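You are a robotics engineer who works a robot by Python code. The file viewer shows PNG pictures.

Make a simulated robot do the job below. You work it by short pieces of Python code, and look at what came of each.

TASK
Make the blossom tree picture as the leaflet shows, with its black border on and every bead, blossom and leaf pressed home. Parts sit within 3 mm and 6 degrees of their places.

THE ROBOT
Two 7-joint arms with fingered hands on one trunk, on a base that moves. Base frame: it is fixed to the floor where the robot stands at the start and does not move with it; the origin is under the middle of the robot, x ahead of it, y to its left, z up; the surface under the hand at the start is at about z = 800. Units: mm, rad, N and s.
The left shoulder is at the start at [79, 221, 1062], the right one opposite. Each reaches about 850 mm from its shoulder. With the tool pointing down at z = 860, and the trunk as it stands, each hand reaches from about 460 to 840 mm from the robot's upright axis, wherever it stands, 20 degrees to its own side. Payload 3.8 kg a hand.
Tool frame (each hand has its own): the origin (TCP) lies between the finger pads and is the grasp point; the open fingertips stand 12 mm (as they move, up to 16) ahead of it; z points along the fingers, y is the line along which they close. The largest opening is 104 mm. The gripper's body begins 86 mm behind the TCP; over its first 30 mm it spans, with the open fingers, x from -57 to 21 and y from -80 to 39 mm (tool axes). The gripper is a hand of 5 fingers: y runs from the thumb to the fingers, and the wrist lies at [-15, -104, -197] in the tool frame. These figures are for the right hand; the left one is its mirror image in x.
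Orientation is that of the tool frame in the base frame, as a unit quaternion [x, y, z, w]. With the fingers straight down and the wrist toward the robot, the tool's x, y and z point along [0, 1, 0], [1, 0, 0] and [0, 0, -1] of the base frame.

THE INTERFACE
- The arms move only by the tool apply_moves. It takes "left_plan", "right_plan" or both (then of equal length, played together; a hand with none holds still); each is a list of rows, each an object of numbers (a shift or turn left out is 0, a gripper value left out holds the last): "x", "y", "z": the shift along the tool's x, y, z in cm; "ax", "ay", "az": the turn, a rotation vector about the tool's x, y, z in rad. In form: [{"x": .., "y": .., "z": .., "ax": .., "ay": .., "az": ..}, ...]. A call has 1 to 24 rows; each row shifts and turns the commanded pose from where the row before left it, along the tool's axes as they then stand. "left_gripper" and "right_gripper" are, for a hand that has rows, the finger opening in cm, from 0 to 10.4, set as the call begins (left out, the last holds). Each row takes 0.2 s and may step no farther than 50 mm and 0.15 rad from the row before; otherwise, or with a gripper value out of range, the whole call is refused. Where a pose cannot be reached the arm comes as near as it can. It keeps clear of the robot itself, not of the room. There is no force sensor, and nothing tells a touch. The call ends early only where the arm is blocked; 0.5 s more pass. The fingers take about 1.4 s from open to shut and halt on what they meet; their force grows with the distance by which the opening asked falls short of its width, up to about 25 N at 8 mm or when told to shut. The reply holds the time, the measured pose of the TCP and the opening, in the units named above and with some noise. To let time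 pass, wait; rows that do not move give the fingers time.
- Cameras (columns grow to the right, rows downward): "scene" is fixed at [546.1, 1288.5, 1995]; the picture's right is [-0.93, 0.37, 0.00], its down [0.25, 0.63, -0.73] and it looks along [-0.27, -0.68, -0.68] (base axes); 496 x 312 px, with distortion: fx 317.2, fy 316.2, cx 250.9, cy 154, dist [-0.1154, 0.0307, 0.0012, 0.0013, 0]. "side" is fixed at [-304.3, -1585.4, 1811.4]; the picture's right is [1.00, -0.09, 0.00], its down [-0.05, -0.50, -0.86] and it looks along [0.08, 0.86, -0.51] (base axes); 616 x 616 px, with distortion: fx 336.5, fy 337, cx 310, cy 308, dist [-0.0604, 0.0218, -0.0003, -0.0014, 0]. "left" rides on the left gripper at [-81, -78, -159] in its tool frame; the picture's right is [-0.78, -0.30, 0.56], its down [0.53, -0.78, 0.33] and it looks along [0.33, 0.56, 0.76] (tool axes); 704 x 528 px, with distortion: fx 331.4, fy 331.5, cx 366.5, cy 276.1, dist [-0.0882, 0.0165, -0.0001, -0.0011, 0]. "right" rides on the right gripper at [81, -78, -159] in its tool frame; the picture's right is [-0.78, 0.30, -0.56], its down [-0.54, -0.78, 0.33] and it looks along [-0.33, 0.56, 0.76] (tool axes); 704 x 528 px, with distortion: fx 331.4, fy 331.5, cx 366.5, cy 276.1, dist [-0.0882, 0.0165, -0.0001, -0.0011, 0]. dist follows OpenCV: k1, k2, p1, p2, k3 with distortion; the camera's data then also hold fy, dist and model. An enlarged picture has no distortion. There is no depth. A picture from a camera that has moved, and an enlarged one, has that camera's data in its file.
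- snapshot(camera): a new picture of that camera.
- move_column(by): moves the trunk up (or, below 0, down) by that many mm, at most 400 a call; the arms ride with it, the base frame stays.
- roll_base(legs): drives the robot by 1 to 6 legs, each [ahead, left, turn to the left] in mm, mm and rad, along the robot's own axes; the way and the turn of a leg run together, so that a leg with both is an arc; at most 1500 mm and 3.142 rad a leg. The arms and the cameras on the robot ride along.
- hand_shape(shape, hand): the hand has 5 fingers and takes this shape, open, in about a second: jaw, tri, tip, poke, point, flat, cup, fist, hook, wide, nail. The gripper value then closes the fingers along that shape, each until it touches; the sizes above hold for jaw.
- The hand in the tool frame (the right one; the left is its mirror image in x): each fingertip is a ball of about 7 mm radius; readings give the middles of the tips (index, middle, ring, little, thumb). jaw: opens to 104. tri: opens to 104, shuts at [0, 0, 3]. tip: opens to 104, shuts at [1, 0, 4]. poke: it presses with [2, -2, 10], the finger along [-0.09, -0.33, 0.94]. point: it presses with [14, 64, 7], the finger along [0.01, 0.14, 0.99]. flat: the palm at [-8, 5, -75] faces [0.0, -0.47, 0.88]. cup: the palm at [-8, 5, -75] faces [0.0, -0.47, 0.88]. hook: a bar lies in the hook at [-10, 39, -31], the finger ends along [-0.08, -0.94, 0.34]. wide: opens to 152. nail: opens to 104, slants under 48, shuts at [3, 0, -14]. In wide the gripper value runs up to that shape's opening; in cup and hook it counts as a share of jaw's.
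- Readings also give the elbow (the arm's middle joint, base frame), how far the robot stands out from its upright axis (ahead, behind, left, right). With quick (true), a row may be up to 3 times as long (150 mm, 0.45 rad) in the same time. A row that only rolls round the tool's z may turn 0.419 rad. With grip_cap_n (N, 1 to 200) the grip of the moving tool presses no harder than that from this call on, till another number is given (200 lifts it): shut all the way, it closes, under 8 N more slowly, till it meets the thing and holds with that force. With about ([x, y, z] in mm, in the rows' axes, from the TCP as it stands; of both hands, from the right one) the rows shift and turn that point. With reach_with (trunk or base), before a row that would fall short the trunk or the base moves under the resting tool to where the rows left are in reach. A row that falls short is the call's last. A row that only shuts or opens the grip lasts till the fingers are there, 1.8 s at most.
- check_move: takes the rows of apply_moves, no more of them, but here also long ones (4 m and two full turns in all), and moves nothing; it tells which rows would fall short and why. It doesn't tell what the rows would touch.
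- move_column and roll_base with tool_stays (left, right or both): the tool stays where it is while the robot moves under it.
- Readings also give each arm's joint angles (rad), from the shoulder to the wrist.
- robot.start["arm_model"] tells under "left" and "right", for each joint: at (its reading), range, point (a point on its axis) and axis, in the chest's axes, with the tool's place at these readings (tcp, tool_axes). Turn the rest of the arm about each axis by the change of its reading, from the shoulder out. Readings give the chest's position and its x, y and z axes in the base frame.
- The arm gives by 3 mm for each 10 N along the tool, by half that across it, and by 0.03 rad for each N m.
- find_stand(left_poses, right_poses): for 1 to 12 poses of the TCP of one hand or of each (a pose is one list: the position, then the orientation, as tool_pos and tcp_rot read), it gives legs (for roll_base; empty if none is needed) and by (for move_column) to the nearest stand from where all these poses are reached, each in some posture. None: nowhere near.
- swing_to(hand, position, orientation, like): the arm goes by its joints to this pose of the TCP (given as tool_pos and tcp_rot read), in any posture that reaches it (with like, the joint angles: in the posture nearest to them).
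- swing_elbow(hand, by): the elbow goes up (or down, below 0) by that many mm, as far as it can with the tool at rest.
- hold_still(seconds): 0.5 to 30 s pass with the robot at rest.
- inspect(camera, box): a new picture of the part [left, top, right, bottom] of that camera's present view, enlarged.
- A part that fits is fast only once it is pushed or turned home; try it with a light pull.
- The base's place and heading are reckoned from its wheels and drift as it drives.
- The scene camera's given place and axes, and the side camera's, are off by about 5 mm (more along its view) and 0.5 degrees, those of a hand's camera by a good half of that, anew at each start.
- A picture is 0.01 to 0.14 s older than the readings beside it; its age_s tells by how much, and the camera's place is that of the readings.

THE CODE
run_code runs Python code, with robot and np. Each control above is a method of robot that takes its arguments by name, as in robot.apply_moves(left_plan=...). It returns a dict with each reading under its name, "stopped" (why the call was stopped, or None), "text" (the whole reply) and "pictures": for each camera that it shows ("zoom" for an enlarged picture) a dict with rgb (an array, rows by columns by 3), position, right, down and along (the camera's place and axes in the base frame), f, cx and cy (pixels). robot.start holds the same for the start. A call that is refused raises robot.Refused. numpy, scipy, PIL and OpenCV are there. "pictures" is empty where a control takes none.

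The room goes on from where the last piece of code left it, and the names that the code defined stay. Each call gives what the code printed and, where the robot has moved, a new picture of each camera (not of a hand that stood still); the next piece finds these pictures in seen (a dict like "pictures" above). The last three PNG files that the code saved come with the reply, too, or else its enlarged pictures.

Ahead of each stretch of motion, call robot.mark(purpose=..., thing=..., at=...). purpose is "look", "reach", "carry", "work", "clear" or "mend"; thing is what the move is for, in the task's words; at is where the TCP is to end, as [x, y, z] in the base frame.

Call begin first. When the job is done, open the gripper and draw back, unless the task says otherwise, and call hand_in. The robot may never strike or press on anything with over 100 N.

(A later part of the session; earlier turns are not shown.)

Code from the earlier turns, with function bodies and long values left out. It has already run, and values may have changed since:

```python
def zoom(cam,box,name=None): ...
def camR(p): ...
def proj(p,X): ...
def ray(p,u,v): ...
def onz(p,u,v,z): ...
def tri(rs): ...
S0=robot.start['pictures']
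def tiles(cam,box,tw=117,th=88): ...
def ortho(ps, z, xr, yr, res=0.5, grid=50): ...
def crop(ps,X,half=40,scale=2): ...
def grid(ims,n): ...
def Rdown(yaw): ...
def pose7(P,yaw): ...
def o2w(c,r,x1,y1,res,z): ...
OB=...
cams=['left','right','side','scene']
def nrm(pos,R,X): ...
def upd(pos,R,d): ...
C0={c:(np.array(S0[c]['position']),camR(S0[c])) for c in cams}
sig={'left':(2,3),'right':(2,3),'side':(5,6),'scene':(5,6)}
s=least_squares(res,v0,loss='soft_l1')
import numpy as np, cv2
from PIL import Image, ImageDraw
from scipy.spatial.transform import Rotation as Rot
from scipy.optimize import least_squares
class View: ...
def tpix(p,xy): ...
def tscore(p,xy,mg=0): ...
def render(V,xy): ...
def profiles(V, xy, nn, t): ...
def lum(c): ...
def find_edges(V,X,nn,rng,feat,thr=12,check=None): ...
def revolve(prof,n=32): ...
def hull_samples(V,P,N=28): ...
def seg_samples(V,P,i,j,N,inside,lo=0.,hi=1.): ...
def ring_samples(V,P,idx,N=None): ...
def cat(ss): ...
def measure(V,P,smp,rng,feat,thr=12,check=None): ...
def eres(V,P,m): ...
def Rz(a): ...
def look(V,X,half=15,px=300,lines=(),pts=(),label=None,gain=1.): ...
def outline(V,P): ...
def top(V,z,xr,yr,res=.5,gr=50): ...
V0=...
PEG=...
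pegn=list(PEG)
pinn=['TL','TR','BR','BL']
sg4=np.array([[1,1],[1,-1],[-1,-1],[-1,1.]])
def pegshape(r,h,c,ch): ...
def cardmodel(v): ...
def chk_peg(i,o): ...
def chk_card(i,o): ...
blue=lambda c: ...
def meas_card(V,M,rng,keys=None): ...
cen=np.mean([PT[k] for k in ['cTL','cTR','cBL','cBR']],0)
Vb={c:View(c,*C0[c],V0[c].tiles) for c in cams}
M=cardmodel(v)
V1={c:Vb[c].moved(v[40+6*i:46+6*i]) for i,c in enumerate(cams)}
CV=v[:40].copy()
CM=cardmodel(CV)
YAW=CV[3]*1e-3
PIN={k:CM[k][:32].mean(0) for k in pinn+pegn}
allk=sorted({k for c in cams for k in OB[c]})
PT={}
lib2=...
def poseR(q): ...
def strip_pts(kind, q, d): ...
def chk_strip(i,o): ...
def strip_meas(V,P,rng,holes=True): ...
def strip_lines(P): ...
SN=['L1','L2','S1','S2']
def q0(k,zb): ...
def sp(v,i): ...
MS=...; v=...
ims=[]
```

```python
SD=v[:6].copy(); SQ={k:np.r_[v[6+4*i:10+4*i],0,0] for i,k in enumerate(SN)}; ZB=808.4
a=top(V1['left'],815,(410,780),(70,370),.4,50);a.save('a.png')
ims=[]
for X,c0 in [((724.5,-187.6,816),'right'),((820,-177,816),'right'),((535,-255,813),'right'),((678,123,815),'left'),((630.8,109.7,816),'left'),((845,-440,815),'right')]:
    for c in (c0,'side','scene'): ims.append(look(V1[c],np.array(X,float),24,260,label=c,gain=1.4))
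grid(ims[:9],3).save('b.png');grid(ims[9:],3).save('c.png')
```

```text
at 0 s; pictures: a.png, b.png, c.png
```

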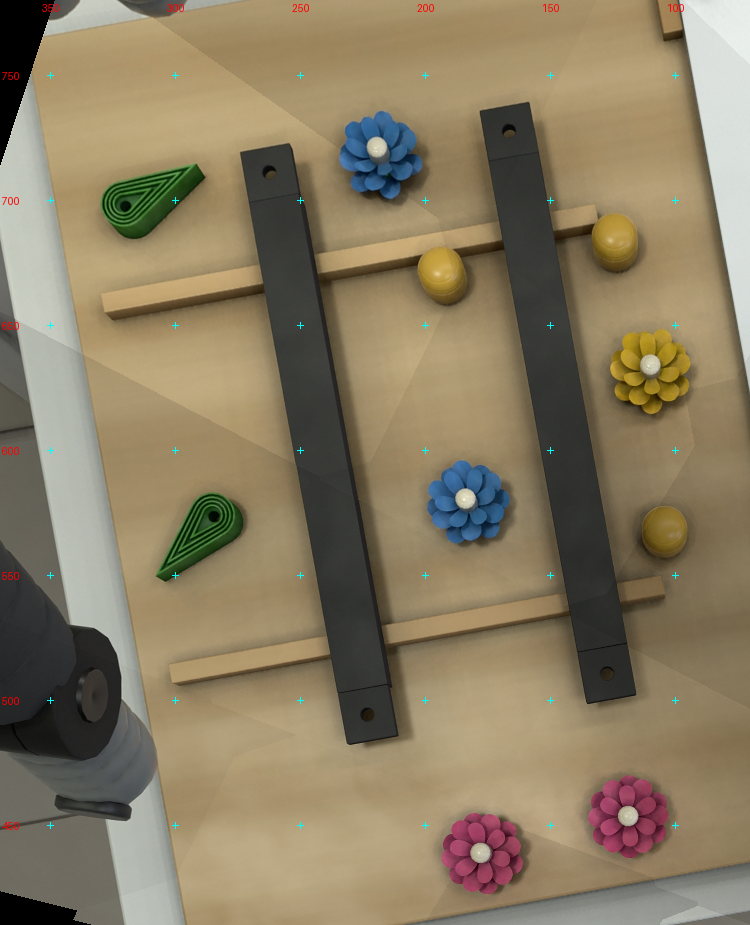

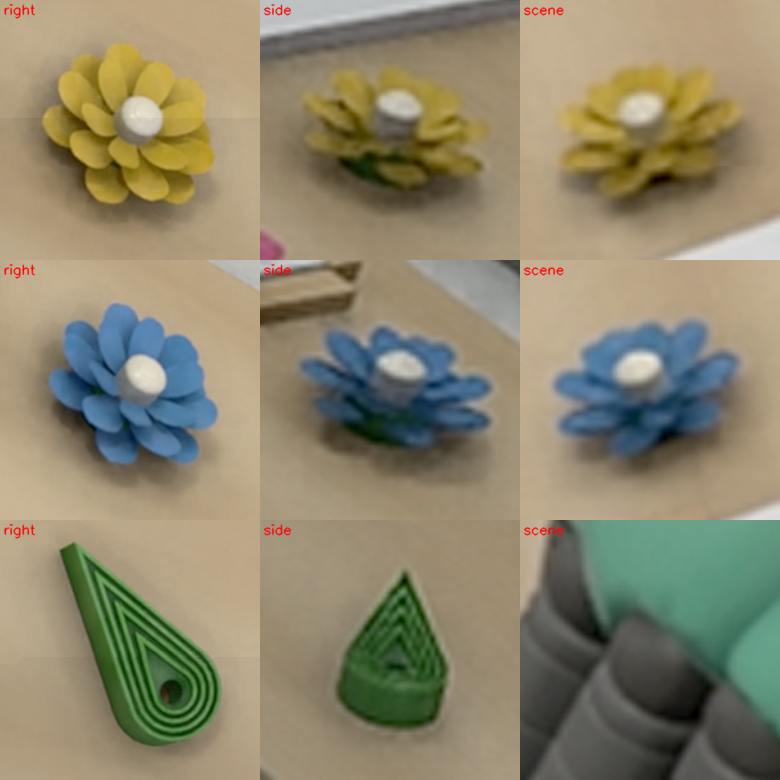

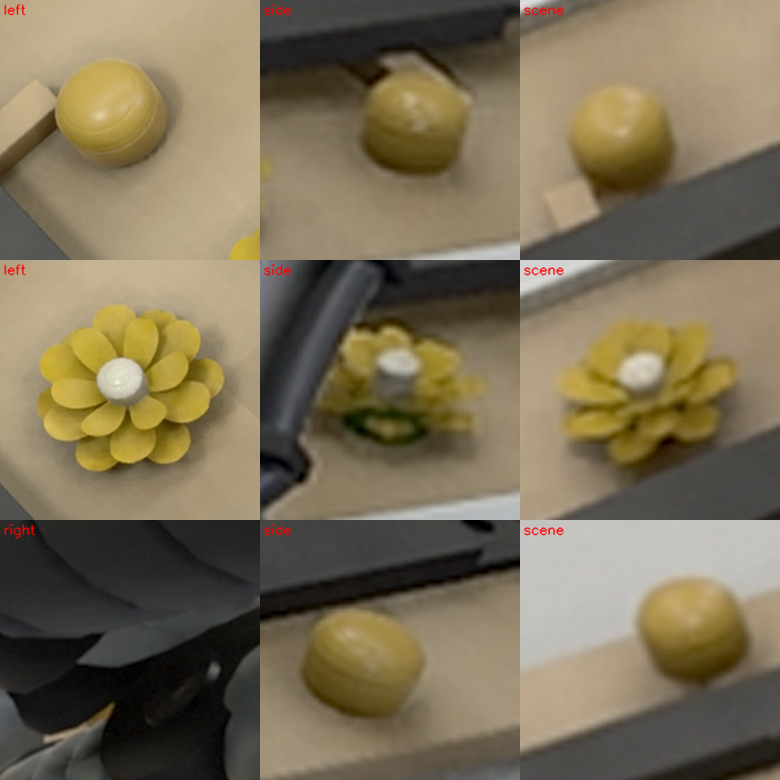

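```python
Z=815
RP=[pose7((727,-334,Z),76.5),pose7((736,-430,Z),100.2),pose7((669,-151,Z+5),100.2),pose7((631,61,Z+5),100.2),pose7((843,-443,Z),0),pose7((823,-123,Z+15),0),pose7((820,-177,Z),0),pose7((535,-260,Z),0)]
LP=[pose7((616,146,Z),-79.8),pose7((600,240,Z),-79.8),pose7((804,-17,Z+5),10.2),pose7((495,-73,Z+5),10.2),pose7((439,176,Z),0),pose7((697,317,Z),0)]
for p in RP: print('R',p[:3],robot.find_stand(right_poses=[p])['text'])
for p in LP: print('L',p[:3],robot.find_stand(left_poses=[p])['text'])
print(robot.find_stand(right_poses=RP)['text'])
print(robot.find_stand(left_poses=LP)['text'])
print(robot.find_stand(right_poses=RP[:6],left_poses=LP)['text'])
```

```text
R [727.0, -334.0, 815.0] legs: [[150.0, 0.0, 0.0]]
by: -100.0
R [736.0, -430.0, 815.0] legs: [[225.0, -225.0, 0.0]]
by: 0.0
R [669.0, -151.0, 820.0] legs: [[150.0, 0.0, 0.0]]
by: 0.0
R [631.0, 61.0, 820.0] legs: [[150.0, 0.0, 0.0]]
by: 0.0
R [843.0, -443.0, 815.0] legs: [[150.0, -75.0, 0.0]]
by: -100.0
R [823.0, -123.0, 830.0] legs: [[150.0, 0.0, 0.0]]
by: 0.0
R [820.0, -177.0, 815.0] legs: [[150.0, 0.0, 0.0]]
by: 0.0
R [535.0, -260.0, 815.0] legs: []
by: 0.0
L [616.0, 146.0, 815.0] legs: []
by: -100.0
L [600.0, 240.0, 815.0] legs: []
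by: -100.0
L [804.0, -17.0, 820.0] legs: [[150.0, -75.0, 0.0]]
by: 0.0
L [495.0, -73.0, 820.0] legs: []
by: 0.0
L [439.0, 176.0, 815.0] legs: []
by: 0.0
L [697.0, 317.0, 815.0] legs: []
by: -100.0
legs: [[225.0, -300.0, 0.0], [0.0, 0.0, 0.524]]
by: 100.0
legs: [[150.0, -75.0, 0.0], [0.0, 0.0, -0.524]]
by: 200.0
legs: [[225.0, -225.0, 0.0], [0.0, 0.0, 0.262]]
by: 100.0
at 0 s; pictures: scene, side
```

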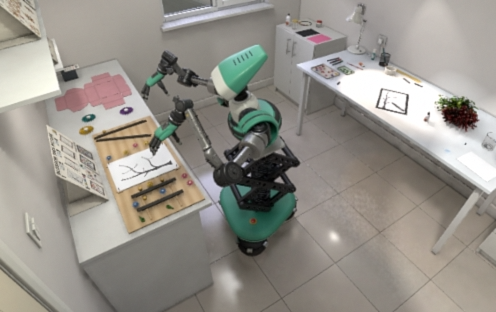

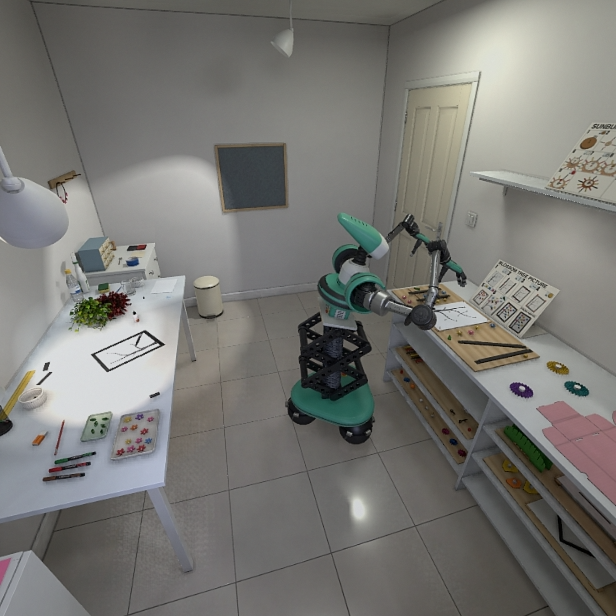

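```python
zs=zoom('side',[275,295,480,500],'a.png'); zc=zoom('scene',[170,150,320,290],'b.png')
Vs=View('side',V1['side'].pos,V1['side'].R,[zs,S0['side']]);Vc=View('scene',V1['scene'].pos,V1['scene'].R,[zc,S0['scene']])
Vl=View('left',V1['left'].pos,V1['left'].R,[S0['left']]);Vr=View('right',V1['right'].pos,V1['right'].R,[S0['right']])
ims=[np.array(top(V,z,(-400,700),(-600,600),2.5,100)) for V,z in [(Vs,200),(Vc,200),(Vl,200),(Vr,200),(Vs,0),(Vr,800)]]
grid(ims,3).save('c.png')
```

```text
at 0 s; pictures: a.png, b.png, c.png
```

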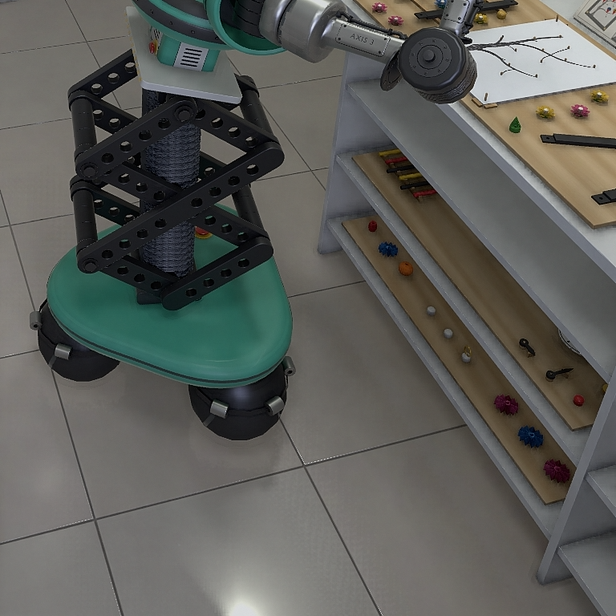

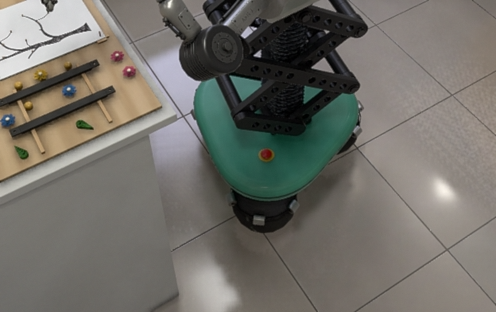

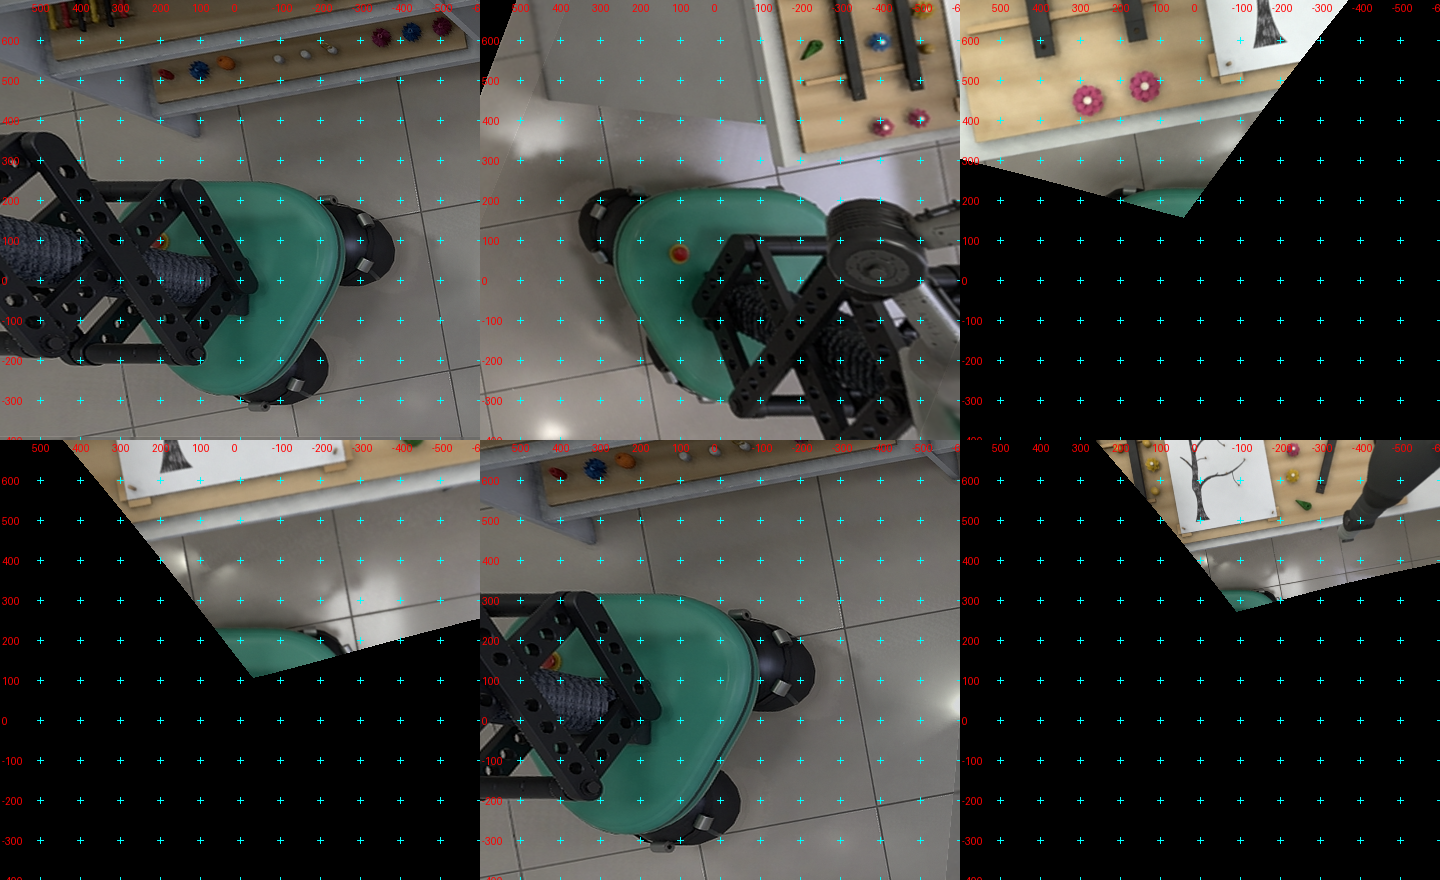

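```python
AM=robot.start['arm_model']
def rodr(a,t):
    K=np.array([[0,-a[2],a[1]],[a[2],0,-a[0]],[-a[1],a[0],0]]);return np.eye(3)+np.sin(t)*K+(1-np.cos(t))*K@K
ARM={}
for h in AM:
    m=AM[h];ax=np.array(m['axis']);ax/=np.linalg.norm(ax,axis=1)[:,None]
    U,_,Vt=np.linalg.svd(np.array(m['tool_axes']).T)
    ARM[h]=dict(at=np.array(m['at']),rng=np.array(m['range']),pt=np.array(m['point']),ax=ax,tcp=np.array(m['tcp']),R=U@Vt)
def fk(h,q):
    m=ARM[h];R=np.eye(3);t=np.zeros(3);pts=[];axs=[]
    for i in range(7):
        pts.append(R@m['pt'][i]+t);axs.append(R@m['ax'][i])
        Ri=rodr(m['ax'][i],q[i]-m['at'][i]);t=t+R@(m['pt'][i]-Ri@m['pt'][i]);R=R@Ri
    return R@m['tcp']+t,R@m['R'],np.array(pts),np.array(axs)
CH0=np.array(robot.start['chest axes']).T
def chest(st):
    x,y,th,by=st;R=Rz(th);return np.array([x,y,0])+R@np.array([40.5,0,1071.6+by]),R@CH0
def ik(h,st,P,R,q0,elz=None,it=60):
    cp,cR=chest(st);Pc=cR.T@(np.asarray(P,float)-cp);Rc=cR.T@R;q=np.array(q0,float);m=ARM[h]
    for k in range(it):
        p,Rt,pts,axs=fk(h,q)
        e=np.r_[Pc-p,Rot.from_matrix(Rc@Rt.T).as_rotvec()*200]
        J=np.vstack([np.cross(axs,p-pts).T,axs.T*200])
        if elz is not None:
            Je=np.cross(axs,pts[3]-pts)@cR[2];Je[3:]=0
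            J=np.vstack([J,Je*.03]);e=np.r_[e,.03*(elz+st[3]-(cp+cR@pts[3])[2])]
        dq=np.linalg.solve(J.T@J+np.eye(7)*10,J.T@e);n=np.abs(dq).max()
        if n>.3: dq*=.3/n
        q=np.clip(q+dq,m['rng'][:,0],m['rng'][:,1])
        if n<2e-3: break
    p,Rt,pts,axs=fk(h,q)
    return q,np.linalg.norm(np.r_[Pc-p,Rot.from_matrix(Rc@Rt.T).as_rotvec()*200]),cp+cR@pts[3],np.linalg.norm(pts[5]-pts[1])
Q0={h:np.array(robot.start[h+'_joint angles']) for h in ARM}
def stand(a,l,dth=0,by=0):
    p=Rz(YAW)@[a,l,0];return (p[0],p[1],YAW+dth,by)
TR_=[((727,-334,Z),76.5),((736,-430,Z),100.2),((669,-151,Z+5),100.2),((631,61,Z+5),100.2),((843,-443,Z),0),((823,-123,Z+15),10),((820,-177,Z),10),((535,-260,Z),0)]
TL_=[((616,146,Z),-79.8),((600,240,Z),-79.8),((804,-17,Z+5),10.2),((495,-73,Z+5),10.2),((439,176,Z),0),((697,317,Z),0),((476,33,Z+15),0),((514,-179,Z+15),-30)]
def rep(st):
    print('stand',np.round(st,2))
    for h,T in (('right',TR_),('left',TL_)):
        for P,y in T:
            q,e,el,d=ik(h,st,P,Rdown(y),Q0[h],elz=1040)
            print(h[0],P,y,'err %.1f reach %.0f'%(e,d),q,el.round(0))
rep(stand(130,-280));rep(stand(130,-150))
```

```text
stand [ 177.6  -252.51    0.18    0.  ]
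r (727, -334, 815) 76.5 err 143.8 reach 434 [ 1.61  1.09 -1.45  1.8  -1.35  0.96 -3.  ] [ 494. -670. 1033.]
r (736, -430, 815) 100.2 err 289.1 reach 514 [ 1.5   1.02 -1.24  1.39 -1.13  1.38 -3.  ] [ 504. -656. 1016.]
r (669, -151, 820) 100.2 err 156.2 reach 468 [ 1.69  0.58 -1.53  1.63 -1.31  1.   -3.  ] [ 573. -544. 1031.]
r (631, 61, 820) 100.2 err 132.2 reach 566 [ 1.71 -0.11 -1.56  1.05 -1.37  0.96 -3.  ] [ 565. -346. 1034.]
r (843, -443, 815) 0 err 0.0 reach 447 [ 1.66  1.11 -1.52  1.74 -2.17  1.07 -2.18] [ 491. -673. 1040.]
r (823, -123, 830) 10 err 0.0 reach 524 [ 1.74  0.28 -1.56  1.33 -2.23  1.25 -1.97] [ 587. -456. 1040.]
r (820, -177, 815) 10 err 0.0 reach 494 [ 1.74  0.46 -1.61  1.5  -2.23  1.2  -1.95] [ 583. -508. 1040.]
r (535, -260, 815) 0 err 26.7 reach 250 [ 1.74  0.7  -1.74  2.51 -2.35  1.81 -1.12] [ 561. -577. 1040.]
l (616, 146, 815) -79.8 err 0.0 reach 483 [ 1.59  1.25 -1.43  1.56  2.13 -1.33 -1.37] [ 284.  264. 1039.]
l (600, 240, 815) -79.8 err 0.0 reach 530 [ 1.57  1.27 -1.39  1.3   2.17 -1.5  -1.6 ] [ 278.  265. 1039.]
l (804, -17, 820) 10.2 err 0.0 reach 485 [ 1.73  0.65 -1.58  1.55  0.95 -1.14  1.04] [ 434.  174. 1040.]
l (495, -73, 820) 10.2 err 111.4 reach 250 [ 1.69  1.14 -1.7   2.51  0.68 -1.58  1.65] [ 315.  254. 1040.]
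l (439, 176, 815) 0 err 4.2 reach 250 [ 1.9   2.29 -1.83  2.51  1.33 -0.86  0.09] [   7.  183. 1040.]
l (697, 317, 815) 0 err 0.0 reach 518 [ 1.55  1.3  -1.38  1.37  1.6  -0.85 -0.15] [ 271.  267. 1039.]
l (476, 33, 830) 0 err 160.2 reach 250 [ 1.95  2.   -1.91  2.51  0.91 -1.07  0.79] [  74.  235. 1040.]
l (514, -179, 830) -30 err 22.8 reach 250 [ 1.72  0.85 -1.64  2.51  0.84 -1.23  1.13] [ 392.  213. 1040.]
stand [ 154.54 -124.57    0.18    0.  ]
r (727, -334, 815) 76.5 err 221.2 reach 481 [ 1.41  1.22 -1.19  1.57 -1.2   1.15 -3.  ] [ 436. -568. 1023.]
r (736, -430, 815) 100.2 err 365.7 reach 589 [ 1.48  0.93 -1.08  0.86 -1.22  1.67 -3.  ] [ 496. -510. 1011.]
r (669, -151, 820) 100.2 err 208.3 reach 457 [ 1.62  0.88 -1.43  1.69 -1.21  1.13 -3.  ] [ 509. -496. 1025.]
r (631, 61, 820) 100.2 err 133.9 reach 497 [ 1.71  0.34 -1.56  1.49 -1.36  0.96 -3.  ] [ 563. -345. 1034.]
r (843, -443, 815) 0 err 0.0 reach 487 [ 1.58  1.26 -1.42  1.54 -1.97  0.92 -2.57] [ 431. -573. 1039.]
r (823, -123, 830) 10 err 0.0 reach 484 [ 1.72  0.64 -1.55  1.55 -2.19  1.17 -2.1 ] [ 545. -433. 1040.]
r (820, -177, 815) 10 err 0.0 reach 466 [ 1.72  0.8  -1.58  1.64 -2.18  1.1  -2.14] [ 525. -474. 1040.]
r (535, -260, 815) 0 err 150.7 reach 250 [ 1.02  1.58 -1.07  2.51 -2.5   1.43 -1.61] [ 350. -611. 1055.]
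l (616, 146, 815) -79.8 err 0.0 reach 446 [ 1.67  1.08 -1.53  1.74  2.04 -1.13 -1.06] [ 309.  376. 1040.]
l (600, 240, 815) -79.8 err 0.0 reach 471 [ 1.61  1.22 -1.46  1.62  2.12 -1.27 -1.29] [ 271.  389. 1040.]
l (804, -17, 820) 10.2 err 0.0 reach 523 [ 1.74  0.29 -1.6   1.34  0.92 -1.22  1.18] [ 466.  212. 1040.]
l (495, -73, 820) 10.2 err 0.0 reach 273 [ 1.75  0.42 -1.7   2.43  0.82 -1.79  1.97] [ 451.  246. 1040.]
l (439, 176, 815) 0 err 171.0 reach 250 [ 1.9   2.15 -1.95  2.51  0.88 -0.99  0.67] [  14.  339. 1040.]
l (697, 317, 815) 0 err 0.0 reach 461 [ 1.61  1.22 -1.46  1.67  1.29 -0.88  0.35] [ 269.  390. 1040.]
l (476, 33, 830) 0 err 105.1 reach 250 [ 1.69  1.11 -1.64  2.51  0.73 -1.49  1.5 ] [ 300.  379. 1040.]
l (514, -179, 830) -30 err 0.0 reach 327 [ 1.75  0.29 -1.64  2.23  0.84 -1.35  1.32] [ 466.  213. 1040.]
at 0 s; pictures: none, as the robot has not moved
```

```python
zl=zoom('right',[310,105,420,190]);print(zl['f'])
Image.fromarray(zl['rgb']).save('a.png')
im=zl['rgb'].astype(int)
m=((im[...,0]>im[...,2]*1.8)&(im[...,1]>im[...,2]*1.5)&(im[...,0]>80)).astype(np.uint8)
n,lab,st,ce=cv2.connectedComponentsWithStats(m)
for i in range(1,n):
    if 60<st[i,4]<900: print(ce[i],st[i,4])
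```

```text
1953.6
[154.68  27.08] 797
[116.21  66.8 ] 769
[284.16  75.32] 319
[576.02 105.24] 62
[354.5  122.69] 230
[138.58 178.46] 709
[407.28 222.58] 672
[523.44 244.82] 206
[373.06 267.16] 647
[ 95.58 305.44] 264
[394.14 366.07] 589
[189.2  391.74] 187
[355.1  494.95] 168
at 0 s; pictures: a.png
```

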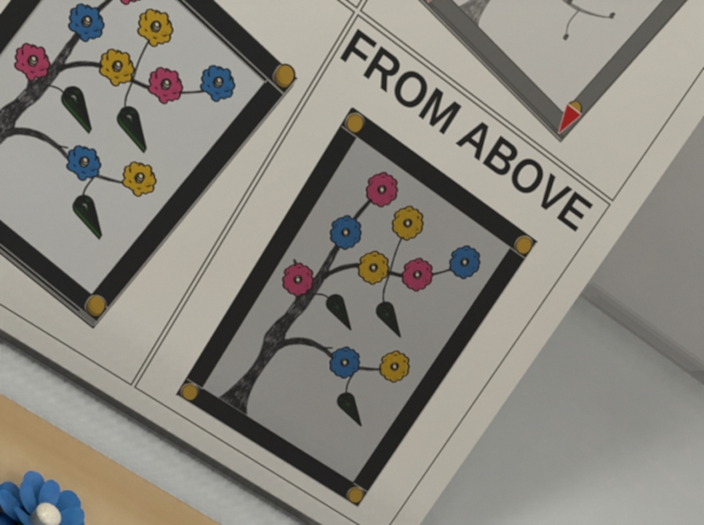

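```python
CO=np.r_[CV[:3]];RC=Rz(YAW)
def tocard(X): return (np.asarray(X,float)-CO)@RC
def fromcard(u): return np.asarray(u,float)@RC.T+CO
src=np.float32([[354.5,122.69],[523.44,244.82],[355.1,494.95],[189.2,391.74]])
sc=3.
dst=np.float32([[(130-v_)*sc,(180-u_)*sc] for u_,v_ in sg4*[157,108]])
H=cv2.getPerspectiveTransform(src,dst)
rect=cv2.warpPerspective(zl['rgb'],H,(780,1080),flags=cv2.INTER_CUBIC)
rect=(255*(rect/255.)**.7).astype(np.uint8);r2=rect.copy()
for k in pegn:
    u=tocard(PIN[k]);print(k,u);cv2.circle(r2,(int((130-u[1])*sc),int((180-u[0])*sc)),3,(0,255,0),-1)
m=(rect.astype(int).sum(-1)<250).astype(np.uint8);m=cv2.morphologyEx(m,cv2.MORPH_CLOSE,np.ones((9,9)));m=cv2.morphologyEx(m,cv2.MORPH_OPEN,cv2.getStructuringElement(cv2.MORPH_ELLIPSE,(13,13)))
n,lab,st,ce=cv2.connectedComponentsWithStats(m)
for k in ['l1','l2','l3']:
    u=tocard(PIN[k]);c=np.array([(130-u[1])*sc,(180-u[0])*sc]);i=np.argmin(np.linalg.norm(ce-c-[20,15],axis=1))
    yy,xx=np.nonzero(lab==i);P=np.c_[-yy,-xx]/sc;w,vv=np.linalg.eigh(np.cov(P.T));d=vv[:,1]*np.sign(-vv[1,1])
    print(k,st[i],np.degrees(np.arctan2(d[1],d[0])),(ce[i]-c)/sc)
Image.fromarray(r2).save('a.png')
```

```text
g1 [120.57  49.23   0.  ]
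g2 [66.32 57.22  0.  ]
g3 [ 1.   73.33  0.  ]
g4 [108.56   8.03   0.  ]
g5 [53.24 13.11  0.  ]
g6 [ 72.35 -30.11   0.  ]
g7 [109.56 -65.28   0.  ]
g8 [-43.16 -16.06   0.  ]
g9 [-18.06 -64.26   0.  ]
l1 [ 2.03 27.09  0.  ]
l2 [ 24.14 -22.06   0.  ]
l3 [-76.29 -40.16   0.  ]
l1 [ 281  507  102   65 3739] -114.29040866034727 [5.33 2.46]
l2 [ 429  441  102   65 3773] -114.36668435381851 [5.34 2.47]
l3 [ 483  742  102   65 3759] -114.41580982647197 [5.33 2.46]
at 0 s; pictures: a.png
```

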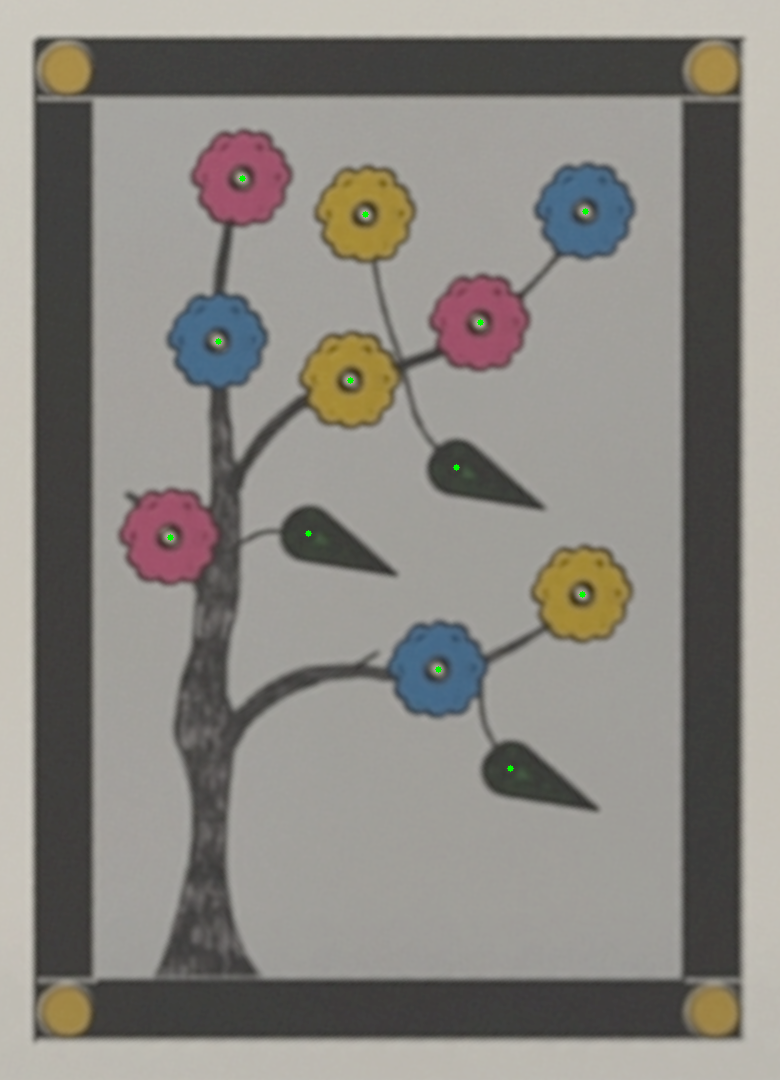

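```python
QN={'right':np.array([1.7,.9,-1.5,1.7,1.0,-1.1,1.0]),'left':np.array([1.7,.9,-1.5,1.7,1.0,-1.1,1.0])}
TR_=[((727,-334,820),76.5),((736,-430,820),100.2),((669,-151,826),100.2),((631,61,826),100.2),((843,-443,820),10),((823,-123,835),10),((820,-177,820),10),((535,-263,820),154),((582,-98,825),-15),((603,-227,820),30),((514,-179,835),30)]
TL_=[((616,146,826),-79.8),((600,240,826),-79.8),((804,-17,826),10.2),((495,-73,826),10.2),((439,176,820),-60),((697,320,820),24),((572,285,820),-133),((476,33,835),-40),((785,89,835),-20),((647,-18,825),-15)]
def wristd(h,st,P,y):
    cp,cR=chest(st);s=1 if h=='left' else -1
    W=np.array(P)+Rdown(y)@[15*s,-104,-197];sh=cp+cR@[39.6,221.1*s,0.2]
    return np.linalg.norm(W-sh)
out=[]
for a in (110,130,150):
  for l in range(-300,-50,25):
    for dth in (-.15,0,.15):
      for by in (0,50,100,150):
        st=stand(a,l,dth,by);d=[wristd('right',st,*t) for t in TR_]+[wristd('left',st,*t) for t in TL_]
        out.append((min(620-max(d),min(d)-250),a,l,dth,by,round(min(d)),round(max(d))))
out.sort(reverse=True)
for o in out[:8]: print(o)
for o in [o for o in out if o[3]==0][:8]: print(o)
def rep(st,elz=1000):
    print('stand',np.round(st,2))
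    for h,T in (('right',TR_),('left',TL_)):
        for P,y in T:
            q,e,el,d=ik(h,st,P,Rdown(y),QN[h],elz=elz)
            print(h[0],P,y,'err %.1f reach %.0f'%(e,d),q,el.round(0))
rep(stand(140,-225,0,100),970)
```

```text
(np.float64(30.03174135146719), 130, -225, 0, 150, 280, 582)
(np.float64(29.65031038291454), 110, -200, 0, 150, 284, 590)
(np.float64(25.279114315656216), 110, -175, 0, 150, 275, 582)
(np.float64(24.179911736004897), 130, -250, 0, 150, 274, 593)
(np.float64(20.37704536164756), 110, -225, 0, 150, 294, 600)
(np.float64(20.33725444594893), 130, -200, 0, 150, 270, 573)
(np.float64(19.589958977552726), 110, -200, -0.15, 150, 270, 594)
(np.float64(19.12916642013522), 110, -150, 0, 150, 269, 587)
(np.float64(30.03174135146719), 130, -225, 0, 150, 280, 582)
(np.float64(29.65031038291454), 110, -200, 0, 150, 284, 590)
(np.float64(25.279114315656216), 110, -175, 0, 150, 275, 582)
(np.float64(24.179911736004897), 130, -250, 0, 150, 274, 593)
(np.float64(20.37704536164756), 110, -225, 0, 150, 294, 600)
(np.float64(20.33725444594893), 130, -200, 0, 150, 270, 573)
(np.float64(19.12916642013522), 110, -150, 0, 150, 269, 587)
(np.float64(15.909074495855862), 110, -225, 0, 100, 266, 585)
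stand [ 177.68 -196.6     0.18  100.  ]
r (727, -334, 820) 76.5 err 0.0 reach 448 [ 1.04  1.13 -1.04  1.73  1.69 -0.94 -0.8 ] [ 454. -629. 1070.]
r (736, -430, 820) 100.2 err 0.0 reach 513 [ 1.06  1.11 -0.96  1.4   1.93 -1.34 -1.49] [ 459. -626. 1070.]
r (669, -151, 826) 100.2 err 0.0 reach 456 [ 1.4   0.74 -1.44  1.69  1.69 -0.95 -0.78] [ 539. -533. 1070.]
r (631, 61, 826) 100.2 err 0.0 reach 535 [ 1.5   0.1  -1.56  1.27  1.58 -0.87 -0.52] [ 569. -351. 1070.]
r (843, -443, 820) 10 err 0.0 reach 477 [ 1.05  1.12 -1.    1.59  0.95 -0.85  0.54] [ 455. -628. 1070.]
r (823, -123, 835) 10 err 0.0 reach 510 [ 1.47  0.42 -1.47  1.42  0.68 -1.16  1.14] [ 570. -445. 1070.]
r (820, -177, 820) 10 err 0.0 reach 488 [ 1.44  0.59 -1.49  1.54  0.68 -1.11  1.14] [ 558. -492. 1070.]
r (535, -263, 820) 154 err 0.0 reach 385 [ 1.29  0.96 -1.42  2.    1.83 -1.41 -1.57] [ 499. -590. 1070.]
r (582, -98, 825) -15 err 0.0 reach 390 [ 1.51  0.26 -1.75  1.98  0.67 -1.84  2.17] [ 573. -397. 1070.]
r (603, -227, 820) 30 err 0.0 reach 289 [ 1.22  1.07 -1.52  2.37  0.45 -1.13  1.15] [ 474. -614. 1070.]
r (514, -179, 835) 30 err 9.5 reach 250 [ 1.41  0.83 -1.8   2.51  0.33 -1.42  1.48] [ 524. -558. 1070.]
l (616, 146, 826) -79.8 err 0.0 reach 472 [ 1.06  1.12 -1.    1.61  1.88 -1.23 -1.29] [ 290.  304. 1070.]
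l (600, 240, 826) -79.8 err 0.0 reach 510 [ 0.94  1.16 -0.82  1.42  1.92 -1.39 -1.52] [ 272.  308. 1070.]
l (804, -17, 826) 10.2 err 0.0 reach 505 [ 1.46  0.48 -1.48  1.44  0.69 -1.12  1.13] [ 449.  189. 1070.]
l (495, -73, 826) 10.2 err 2.4 reach 250 [ 1.45  0.75 -1.88  2.51  0.33 -1.66  1.84] [ 394.  249. 1070.]
l (439, 176, 820) -60 err 0.0 reach 334 [ 2.4   2.1  -2.47  2.2   1.7  -1.12 -1.13] [  75.  275. 1070.]
l (697, 320, 820) 24 err 0.0 reach 480 [ 0.95  1.17 -0.89  1.57  0.85 -0.91  0.73] [ 271.  308. 1070.]
l (572, 285, 820) -133 err 0.0 reach 559 [ 1.22  0.97 -1.06  1.1   1.71 -1.92 -2.38] [ 335.  287. 1070.]
l (476, 33, 835) -40 err 15.6 reach 250 [ 2.14  1.6  -2.47  2.51  0.93 -0.63  0.24] [ 181.  326. 1144.]
l (785, 89, 835) -20 err 0.0 reach 504 [ 1.36  0.79 -1.29  1.45  1.18 -0.84  0.14] [ 386.  256. 1070.]
l (647, -18, 825) -15 err 0.0 reach 362 [ 1.31  0.94 -1.47  2.1   0.67 -1.01  0.9 ] [ 349.  280. 1070.]
at 0 s; pictures: none, as the robot has not moved
```

```python
print('shelf',tri([Vr.ray(nrm(*C0['right'],onz(S0['right'],620,137,1400) if False else ray(S0['right'],620,137)[0]+500*ray(S0['right'],620,137)[1])),ray(S0['side'],472,173)]))
print('leaflet top right',tri([ray(S0['right'],466,62),ray(S0['side'],560,290)]))
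print('leaflet top left',tri([ray(S0['left'],301,40),ray(S0['side'],499,260)]))
print('leaflet bottom right',tri([ray(S0['right'],372,196),ray(S0['side'],520,338)]))
ST=stand(120,-215,0,150);cp,cR=chest(ST)
for tgt in [((715,-335,930),76.5),((690,-345,1000),60)]:
    q1,e,el,d=ik('right',ST,tgt[0],Rdown(tgt[1]),QN['right'],elz=950);print(tgt,q1,e,el)
    for t in np.linspace(0,1,11):
        p,R,pts,_=fk('right',Q0['right']*(1-t)+q1*t);print(round(t,1),(cp+cR@p).round(0),(cR@R)[:,2],(cp+cR@pts[5]).round(0),(cp+cR@pts[3]).round(0))
p,R,pts,_=fk('left',Q0['left']);print('left',cp+cR@p,cp+cR@pts[5])
```

```text
shelf (array([ 494.49, -169.06, 1428.45]), [170.37058526682907, 170.37058526682898])
leaflet top right (array([1073.8 , -260.82, 1059.55]), [3.8008455615063848, 3.8008455615063013])
leaflet top left (array([1000.06,  151.25, 1059.42]), [3.2464857680645216, 3.246485768064013])
leaflet bottom right (array([ 924.11, -288.21,  799.61]), [2.5839318635396653, 2.583931863539433])
((715, -335, 930), 76.5) [ 0.89  1.06 -0.66  1.75  1.61 -1.19 -0.74] 0.0002539640797231734 [ 428.44 -616.37 1100.21]
0.0 [ 669. -321. 1255.] [-0.  0. -1.] [ 569. -354. 1453.] [ 506. -573. 1214.]
0.1 [ 637. -238. 1245.] [-0.26  0.35 -0.9 ] [ 595. -359. 1428.] [ 503. -576. 1199.]
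0.2 [ 595. -178. 1279.] [-0.55  0.63 -0.55] [ 619. -364. 1401.] [ 498. -580. 1184.]
0.3 [ 584. -156. 1350.] [-0.67  0.74  0.  ] [ 641. -371. 1371.] [ 492. -585. 1170.]
0.4 [ 627. -171. 1419.] [-0.49  0.66  0.57] [ 660. -378. 1340.] [ 485. -589. 1157.]
0.5 [ 719. -214. 1443.] [-0.02  0.44  0.9 ] [ 676. -386. 1307.] [ 478. -593. 1145.]
0.6 [ 824. -266. 1394.] [0.55 0.18 0.82] [ 688. -395. 1272.] [ 469. -598. 1134.]
0.7 [ 896. -310. 1278.] [ 0.94 -0.03  0.35] [ 698. -405. 1237.] [ 460. -602. 1124.]
0.8 [ 899. -334. 1130.] [ 0.95 -0.11 -0.28] [ 704. -416. 1200.] [ 450. -607. 1115.]
0.9 [ 830. -339. 1000.] [ 0.59 -0.08 -0.81] [ 706. -428. 1164.] [ 439. -612. 1107.]
1.0 [ 715. -335.  930.] [-0.  0. -1.] [ 705. -440. 1127.] [ 428. -616. 1100.]
((690, -345, 1000), 60) [ 0.68  1.11 -0.29  2.02  1.45 -1.28 -0.3 ] 0.0002636740471316131 [ 400.4  -633.48 1100.15]
0.0 [ 669. -321. 1255.] [-0.  0. -1.] [ 569. -354. 1453.] [ 506. -573. 1214.]
0.1 [ 635. -237. 1250.] [-0.23  0.39 -0.89] [ 587. -362. 1429.] [ 501. -578. 1196.]
0.2 [ 589. -179. 1290.] [-0.52  0.68 -0.52] [ 603. -371. 1404.] [ 494. -584. 1178.]
0.3 [ 569. -162. 1364.] [-0.64  0.77  0.05] [ 617. -380. 1379.] [ 486. -590. 1163.]
0.4 [ 600. -184. 1438.] [-0.46  0.64  0.61] [ 629. -389. 1353.] [ 476. -596. 1148.]
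0.5 [ 678. -231. 1471.] [0.   0.38 0.92] [ 638. -398. 1326.] [ 465. -603. 1136.]
0.6 [ 773. -284. 1436.] [0.56 0.11 0.82] [ 645. -407. 1300.] [ 453. -609. 1125.]
0.7 [ 844. -324. 1335.] [ 0.94 -0.07  0.34] [ 649. -416. 1274.] [ 440. -615. 1116.]
0.8 [ 855. -343. 1201.] [ 0.95 -0.11 -0.29] [ 652. -425. 1248.] [ 427. -621. 1109.]
0.9 [ 797. -346. 1076.] [ 0.58 -0.06 -0.81] [ 652. -434. 1222.] [ 414. -628. 1104.]
1.0 [ 690. -345. 1000.] [-0.  0. -1.] [ 651. -443. 1197.] [ 400. -633. 1100.]
left [ 619.51   82.6  1242.18] [ 514.31   78.6  1439.55]
at 0 s; pictures: none, as the robot has not moved
```

```python
LOG=[];RD=robot.start
def do(name,**kw):
    global RD
    r=getattr(robot,name)(**kw);RD=r;LOG.append((name,kw,r))
    if r['stopped']: print('STOPPED:',r['stopped']);print(r['text'])
    return r
def rpose(h,r=None):
    r=r or RD;return np.array(r[h+'_tool_pos'],float),Rot.from_quat(r[h+'_tcp_rot']).as_matrix()
def yawof(R): return np.degrees(np.arctan2(R[1,1],R[0,1]))
def show(hs=('right','left')):
    print('t',RD['clock'],'base',RD['robot x, y, heading'],'chest',RD['chest position'])
    for h in hs:
        P,R=rpose(h);print(h,P,'yaw %.2f'%yawof(R),'z-axis',(R[:,2]*1000).round(0)[:2],'w',RD[h+'_width'],'q',np.array(RD[h+'_joint angles']),'elbow',RD[h+'_elbow'])
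robot.mark(purpose='reach',thing='first long border strip',at=[715,-335,960])
r=do('move_column',by=150);print(r['text'])
st=(0,0,0,150);q1,e,el,d=ik('right',st,(524,-242,960),Rdown(66.3),QN['right'],elz=950);print(q1,e,el)
if abs(RD['chest axes'][0][2]+.243)<.02:
    p=pose7((524,-242,960),66.3)
    try:
        r=do('swing_to',hand='right',position=p[:3],orientation=p[3:],like=[float(a) for a in q1]);show()
    except robot.Refused as ex: print('refused',ex)
```

```text
clock: 2.4
left_tool_pos: [504.7, 184.4, 1240.3]
left_tcp_rot: [0.707, 0.707, -0.001, -0.003]
left_width: 103.6
left_shape: jaw
left_fingertips: [[-5.4, 57.5, 2.6], [11.2, 58.9, 3.6], [27.6, 60.7, 0.6], [43.7, 57.0, -19.2], [0.0, -59.2, 2.8]]
left_joint angles: [1.415, 0.63, -0.606, 1.813, 0.948, -2.002, 0.703]
left_elbow: [276.7, 379.4, 1192.4]
right_tool_pos: [481.1, -218.8, 1253.0]
right_tcp_rot: [0.707, 0.707, -0.002, -0.001]
right_width: 103.5
right_shape: jaw
right_fingertips: [[5.7, 57.4, 2.3], [-11.4, 58.9, 3.7], [-28.0, 59.1, 0.0], [-43.1, 57.4, -18.8], [-0.1, -58.8, 1.3]]
right_joint angles: [1.651, 0.92, -0.881, 1.873, -1.881, 1.824, -2.36]
right_elbow: [222.8, -439.7, 1245.6]
trunk travel left (down, up): [-300.0, 156.0]
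robot x, y, heading: [-1.9, -3.0, -0.003]
stands out: [582.0, 316.0, 459.0, 519.0]
chest position: [-9.1, -0.3, 1225.9]
chest axes: [[0.9977, 0.0, -0.0685], [0.0, 1.0, 0.0001], [0.0685, -0.0001, 0.9977]]
[ 0.9   1.05 -0.58  1.78  1.6  -1.28 -0.7 ] 0.00039108448036480673 [ 195.48 -466.13 1100.24]
at 2 s; pictures: scene, right, left, side
```

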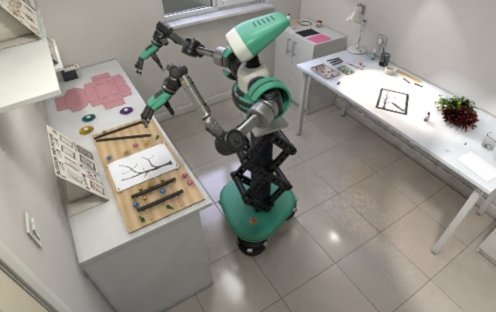

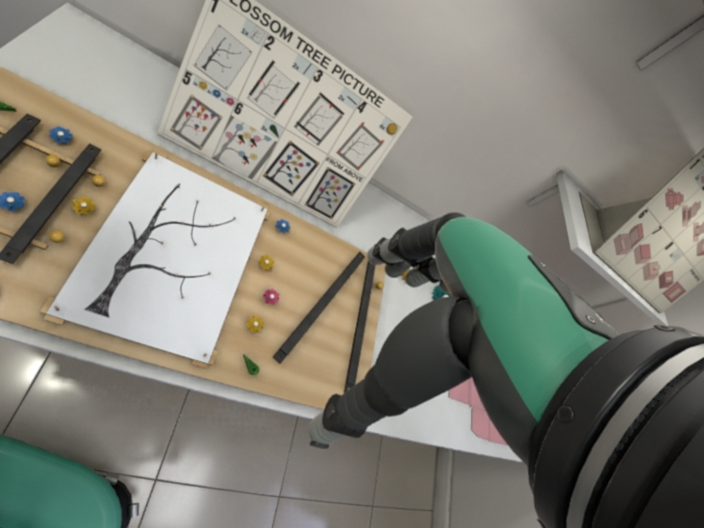

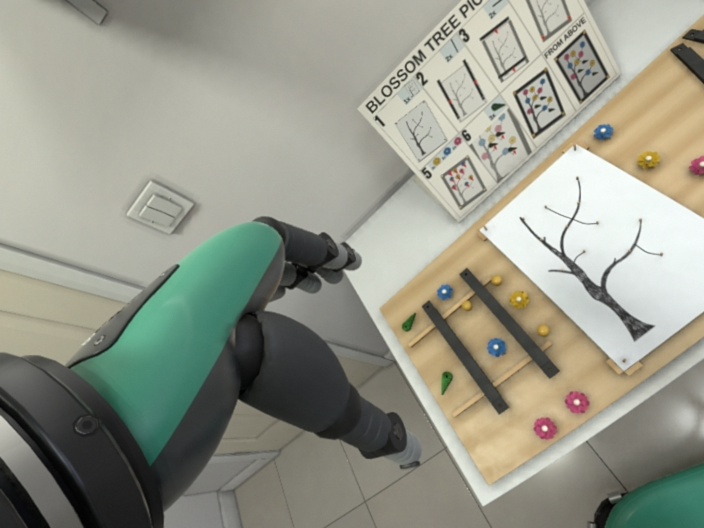

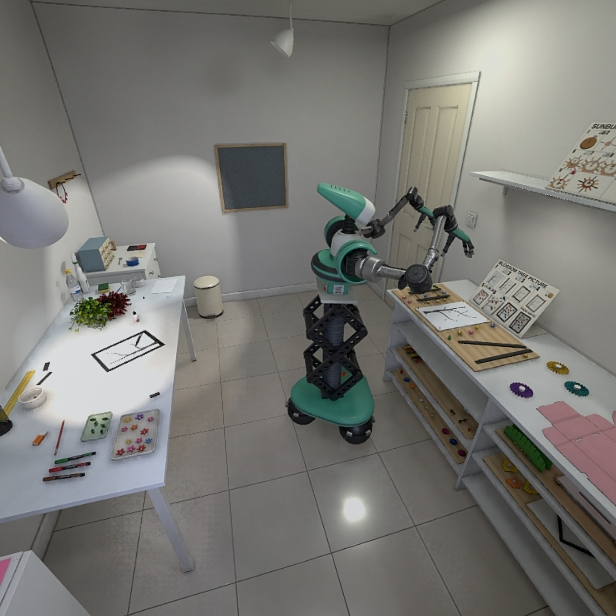

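```python
CH1=np.array(RD['chest axes']).T
def chest(st):
    x,y,th,by=st;R=Rz(th);return np.array([x,y,0])+R@np.array([-9.1,0,1225.9]),R@CH1
out=[]
for a in (130,140,150,160):
  for l in range(-300,-100,15):
    for dth in (-.1,-.05,0,.05,.1):
        st=stand(a,l,dth,150);d=[wristd('right',st,*t) for t in TR_]+[wristd('left',st,*t) for t in TL_]
        out.append((round(min(620-max(d),min(d)-250)),a,l,dth,round(min(d)),round(max(d))))
for a in (130,140,150,160): print(sorted([o for o in out if o[1]==a],reverse=True)[:3])
rep(stand(150,-205,0,150),950)
def given(p): return View(None,p['position'],camR(p))
for r in (robot.start,RD):
    for h in ('right','left'):
        P,R=rpose(h,r);p=r['pictures'][h];print(h,R.T@(p['position']-P),(camR(p)@R*1000).round(0).ravel())
# table edge and shelf body
for uv in [(482,506),(600,440),(700,377)]: print(tocard(onz(RD['pictures']['left'],*uv,800))+[np.dot(CO,RC[:,0]),0,0])
print(Vs.onz((np.array([318,252])-[zs['cx'],zs['cy']])/zs['f'],0)@RC,Vs.onz((np.array([538,581])-[zs['cx'],zs['cy']])/zs['f'],0)@RC)
```

```text
[(12, 130, -165, 0, 300, 608), (12, 130, -195, -0.05, 313, 608), (10, 130, -180, -0.05, 313, 610)]
[(21, 140, -165, 0, 293, 599), (20, 140, -195, -0.05, 306, 600), (19, 140, -180, -0.05, 305, 601)]
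[(29, 150, -165, 0, 286, 591), (29, 150, -195, -0.05, 298, 591), (27, 150, -180, -0.05, 298, 593)]
[(38, 160, -195, -0.05, 290, 582), (35, 160, -180, -0.05, 290, 585), (33, 160, -180, 0, 283, 586)]
stand [ 183.98 -175.15    0.18  150.  ]
r (727, -334, 820) 76.5 err 0.0 reach 510 [ 0.85  0.96 -1.05  1.41  1.73 -0.94 -1.02] [ 433. -584. 1100.]
r (736, -430, 820) 100.2 err 0.0 reach 574 [ 0.92  0.88 -0.96  0.99  1.85 -1.38 -1.69] [ 453. -564. 1100.]
r (669, -151, 826) 100.2 err 0.0 reach 510 [ 1.11  0.64 -1.39  1.41  1.72 -0.96 -1.02] [ 496. -496. 1100.]
r (631, 61, 826) 100.2 err 0.0 reach 575 [ 1.2   0.03 -1.51  0.98  1.63 -0.86 -0.8 ] [ 511. -320. 1100.]
r (843, -443, 820) 10 err 0.0 reach 539 [ 0.88  0.93 -1.02  1.24  0.98 -0.73  0.35] [ 441. -577. 1100.]
r (823, -123, 835) 10 err 0.0 reach 557 [ 1.18  0.32 -1.4   1.12  0.63 -0.99  1.  ] [ 519. -405. 1100.]
r (820, -177, 820) 10 err 0.0 reach 540 [ 1.16  0.48 -1.43  1.23  0.64 -0.93  1.01] [ 512. -451. 1100.]
r (535, -263, 820) 154 err 0.0 reach 444 [ 0.98  0.87 -1.36  1.75  1.76 -1.43 -1.75] [ 457. -559. 1100.]
r (582, -98, 825) -15 err 0.0 reach 426 [ 1.21  0.31 -1.77  1.83  0.52 -1.68  2.07] [ 519. -403. 1100.]
r (603, -227, 820) 30 err 0.0 reach 350 [ 0.84  1.02 -1.4   2.14  0.39 -0.96  1.03] [ 420. -595. 1100.]
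r (514, -179, 835) 30 err 0.0 reach 298 [ 1.01  0.9  -1.7   2.34  0.22 -1.22  1.34] [ 451. -566. 1100.]
l (616, 146, 826) -79.8 err 0.0 reach 522 [ 0.91  0.9  -1.08  1.34  1.83 -1.19 -1.39] [ 294.  286. 1100.]
l (600, 240, 826) -79.8 err 0.0 reach 553 [ 0.85  0.94 -0.92  1.15  1.85 -1.35 -1.62] [ 280.  292. 1100.]
l (804, -17, 826) 10.2 err 0.0 reach 565 [ 1.19  0.27 -1.44  1.06  0.63 -0.96  1.03] [ 424.  143. 1100.]
l (495, -73, 826) 10.2 err 0.0 reach 319 [ 1.15  0.67 -1.87  2.26  0.24 -1.52  1.79] [ 357.  242. 1100.]
l (439, 176, 820) -60 err 141.3 reach 364 [ 2.5   2.06 -2.57  2.09  1.6  -1.02 -1.12] [  68.  299. 1114.]
l (697, 320, 820) 24 err 0.0 reach 528 [ 0.85  0.96 -1.01  1.31  0.77 -0.81  0.72] [ 277.  294. 1100.]
l (572, 285, 820) -133 err 0.0 reach 604 [ 1.04  0.67 -0.95  0.69  1.46 -1.9  -2.55] [ 354.  246. 1101.]
l (476, 33, 835) -40 err 0.0 reach 307 [ 0.1   1.19 -0.65  2.31  0.83 -0.78  0.07] [ 155.  314. 1100.]
l (785, 89, 835) -20 err 0.0 reach 559 [ 1.12  0.56 -1.25  1.11  1.18 -0.75 -0.02] [ 380.  218. 1100.]
l (647, -18, 825) -15 err 0.0 reach 427 [ 1.07  0.76 -1.49  1.83  0.6  -0.9   0.87] [ 335.  261. 1100.]
right [  81.18  -77.02 -156.31] [-777.  296. -556. -534. -777.  334. -333.  556.  761.]
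left [ -79.43  -77.07 -159.4 ] [-774. -296.  559.  536. -777.  331.  336.  556.  760.]
Traceback (most recent call last):
  File "code23", line 16, in <module>
    P,R=rpose(h,r);p=r['pictures'][h];print(h,R.T@(p['position']-P),(camR(p)@R*1000).round(0).ravel())
                     ~~~~~~~~~~~~~^^^
KeyError: 'right'
at 2 s; pictures: none, as the robot has not moved
```

```python
for h in ('right','left'):
    P,R=rpose(h);p=seen[h];print(h,R.T@(p['position']-P),(camR(p)@R*1000).round(0).ravel())
for uv in [(482,506),(600,440),(700,377)]: print(onz(seen['left'],*uv,800)@RC)
for uv in [(100,365),(250,405),(500,455)]: print(onz(seen['right'],*uv,800)@RC)
print(Vs.onz((np.array([318,252])-[zs['cx'],zs['cy']])/zs['f'],0)@RC,Vs.onz((np.array([538,581])-[zs['cx'],zs['cy']])/zs['f'],0)@RC)
print(Vc.onz((np.array([179,296])-[zc['cx'],zc['cy']])/zc['f'],0)@RC)
z=zoom('side',[285,270,425,450],'a.png')
```

```text
right [  80.28  -76.57 -158.59] [-777.  296. -556. -535. -775.  335. -332.  558.  761.]
left [ -80.55  -76.91 -160.7 ] [-777. -296.  555.  534. -777.  333.  333.  555.  762.]
[415.68 252.78 800.  ]
[405.17  46.72 800.  ]
[ 399.06 -108.71  800.  ]
[ 424.15 -134.52  800.  ]
[ 423.68 -368.7   800.  ]
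[  433.17 -1053.57   800.  ]
[489.33 234.77   0.  ] [ 488.67 -688.25    0.  ]
[494.03 257.04   0.  ]
at 2 s; pictures: a.png
```

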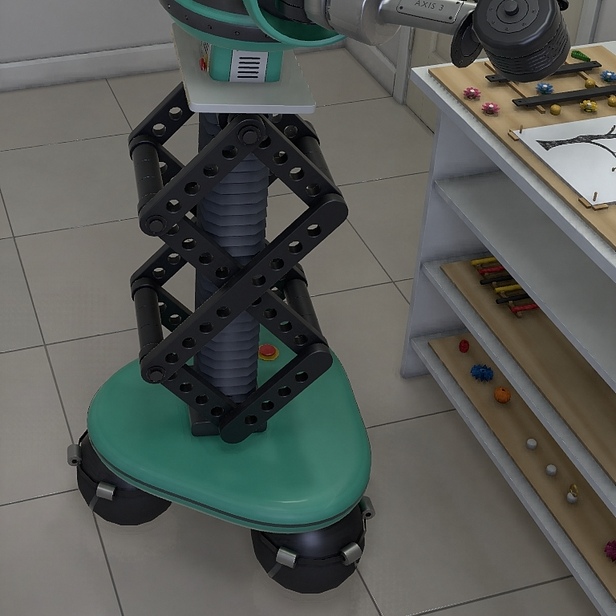

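```python
st=(0,0,0,150);q1,e,el,d=ik('right',st,(489,-276,960),Rdown(66.3),QN['right'],elz=950);print(q1,e,el)
p=pose7((489,-276,960),66.3)
robot.mark(purpose='reach',thing='first long border strip',at=[715,-335,960])
try:
    r=do('swing_to',hand='right',position=p[:3],orientation=p[3:],like=[float(a) for a in q1]);show()
except robot.Refused as ex: print('refused',ex)
```

```text
[ 0.67  1.01 -0.49  1.66  1.59 -1.34 -0.82] 0.0003757826859678845 [ 147.28 -460.53 1100.22]
t 7.5 base [-1.9, -3.0, -0.003] chest [-9.4, 0.2, 1228.8]
right [ 488.8 -275.1  959.5] yaw 66.21 z-axis [3. 4.] w 103.9 q [ 0.66  1.   -0.48  1.66  1.59 -1.33 -0.83] elbow [144.7, -459.6, 1099.6]
left [ 504.8  186.2 1241.9] yaw 0.00 z-axis [-4.  1.] w 103.6 q [ 1.4   0.62 -0.59  1.82  0.93 -2.01  0.69] elbow [274.8, 378.4, 1192.7]
at 8 s; pictures: scene, right, side
```

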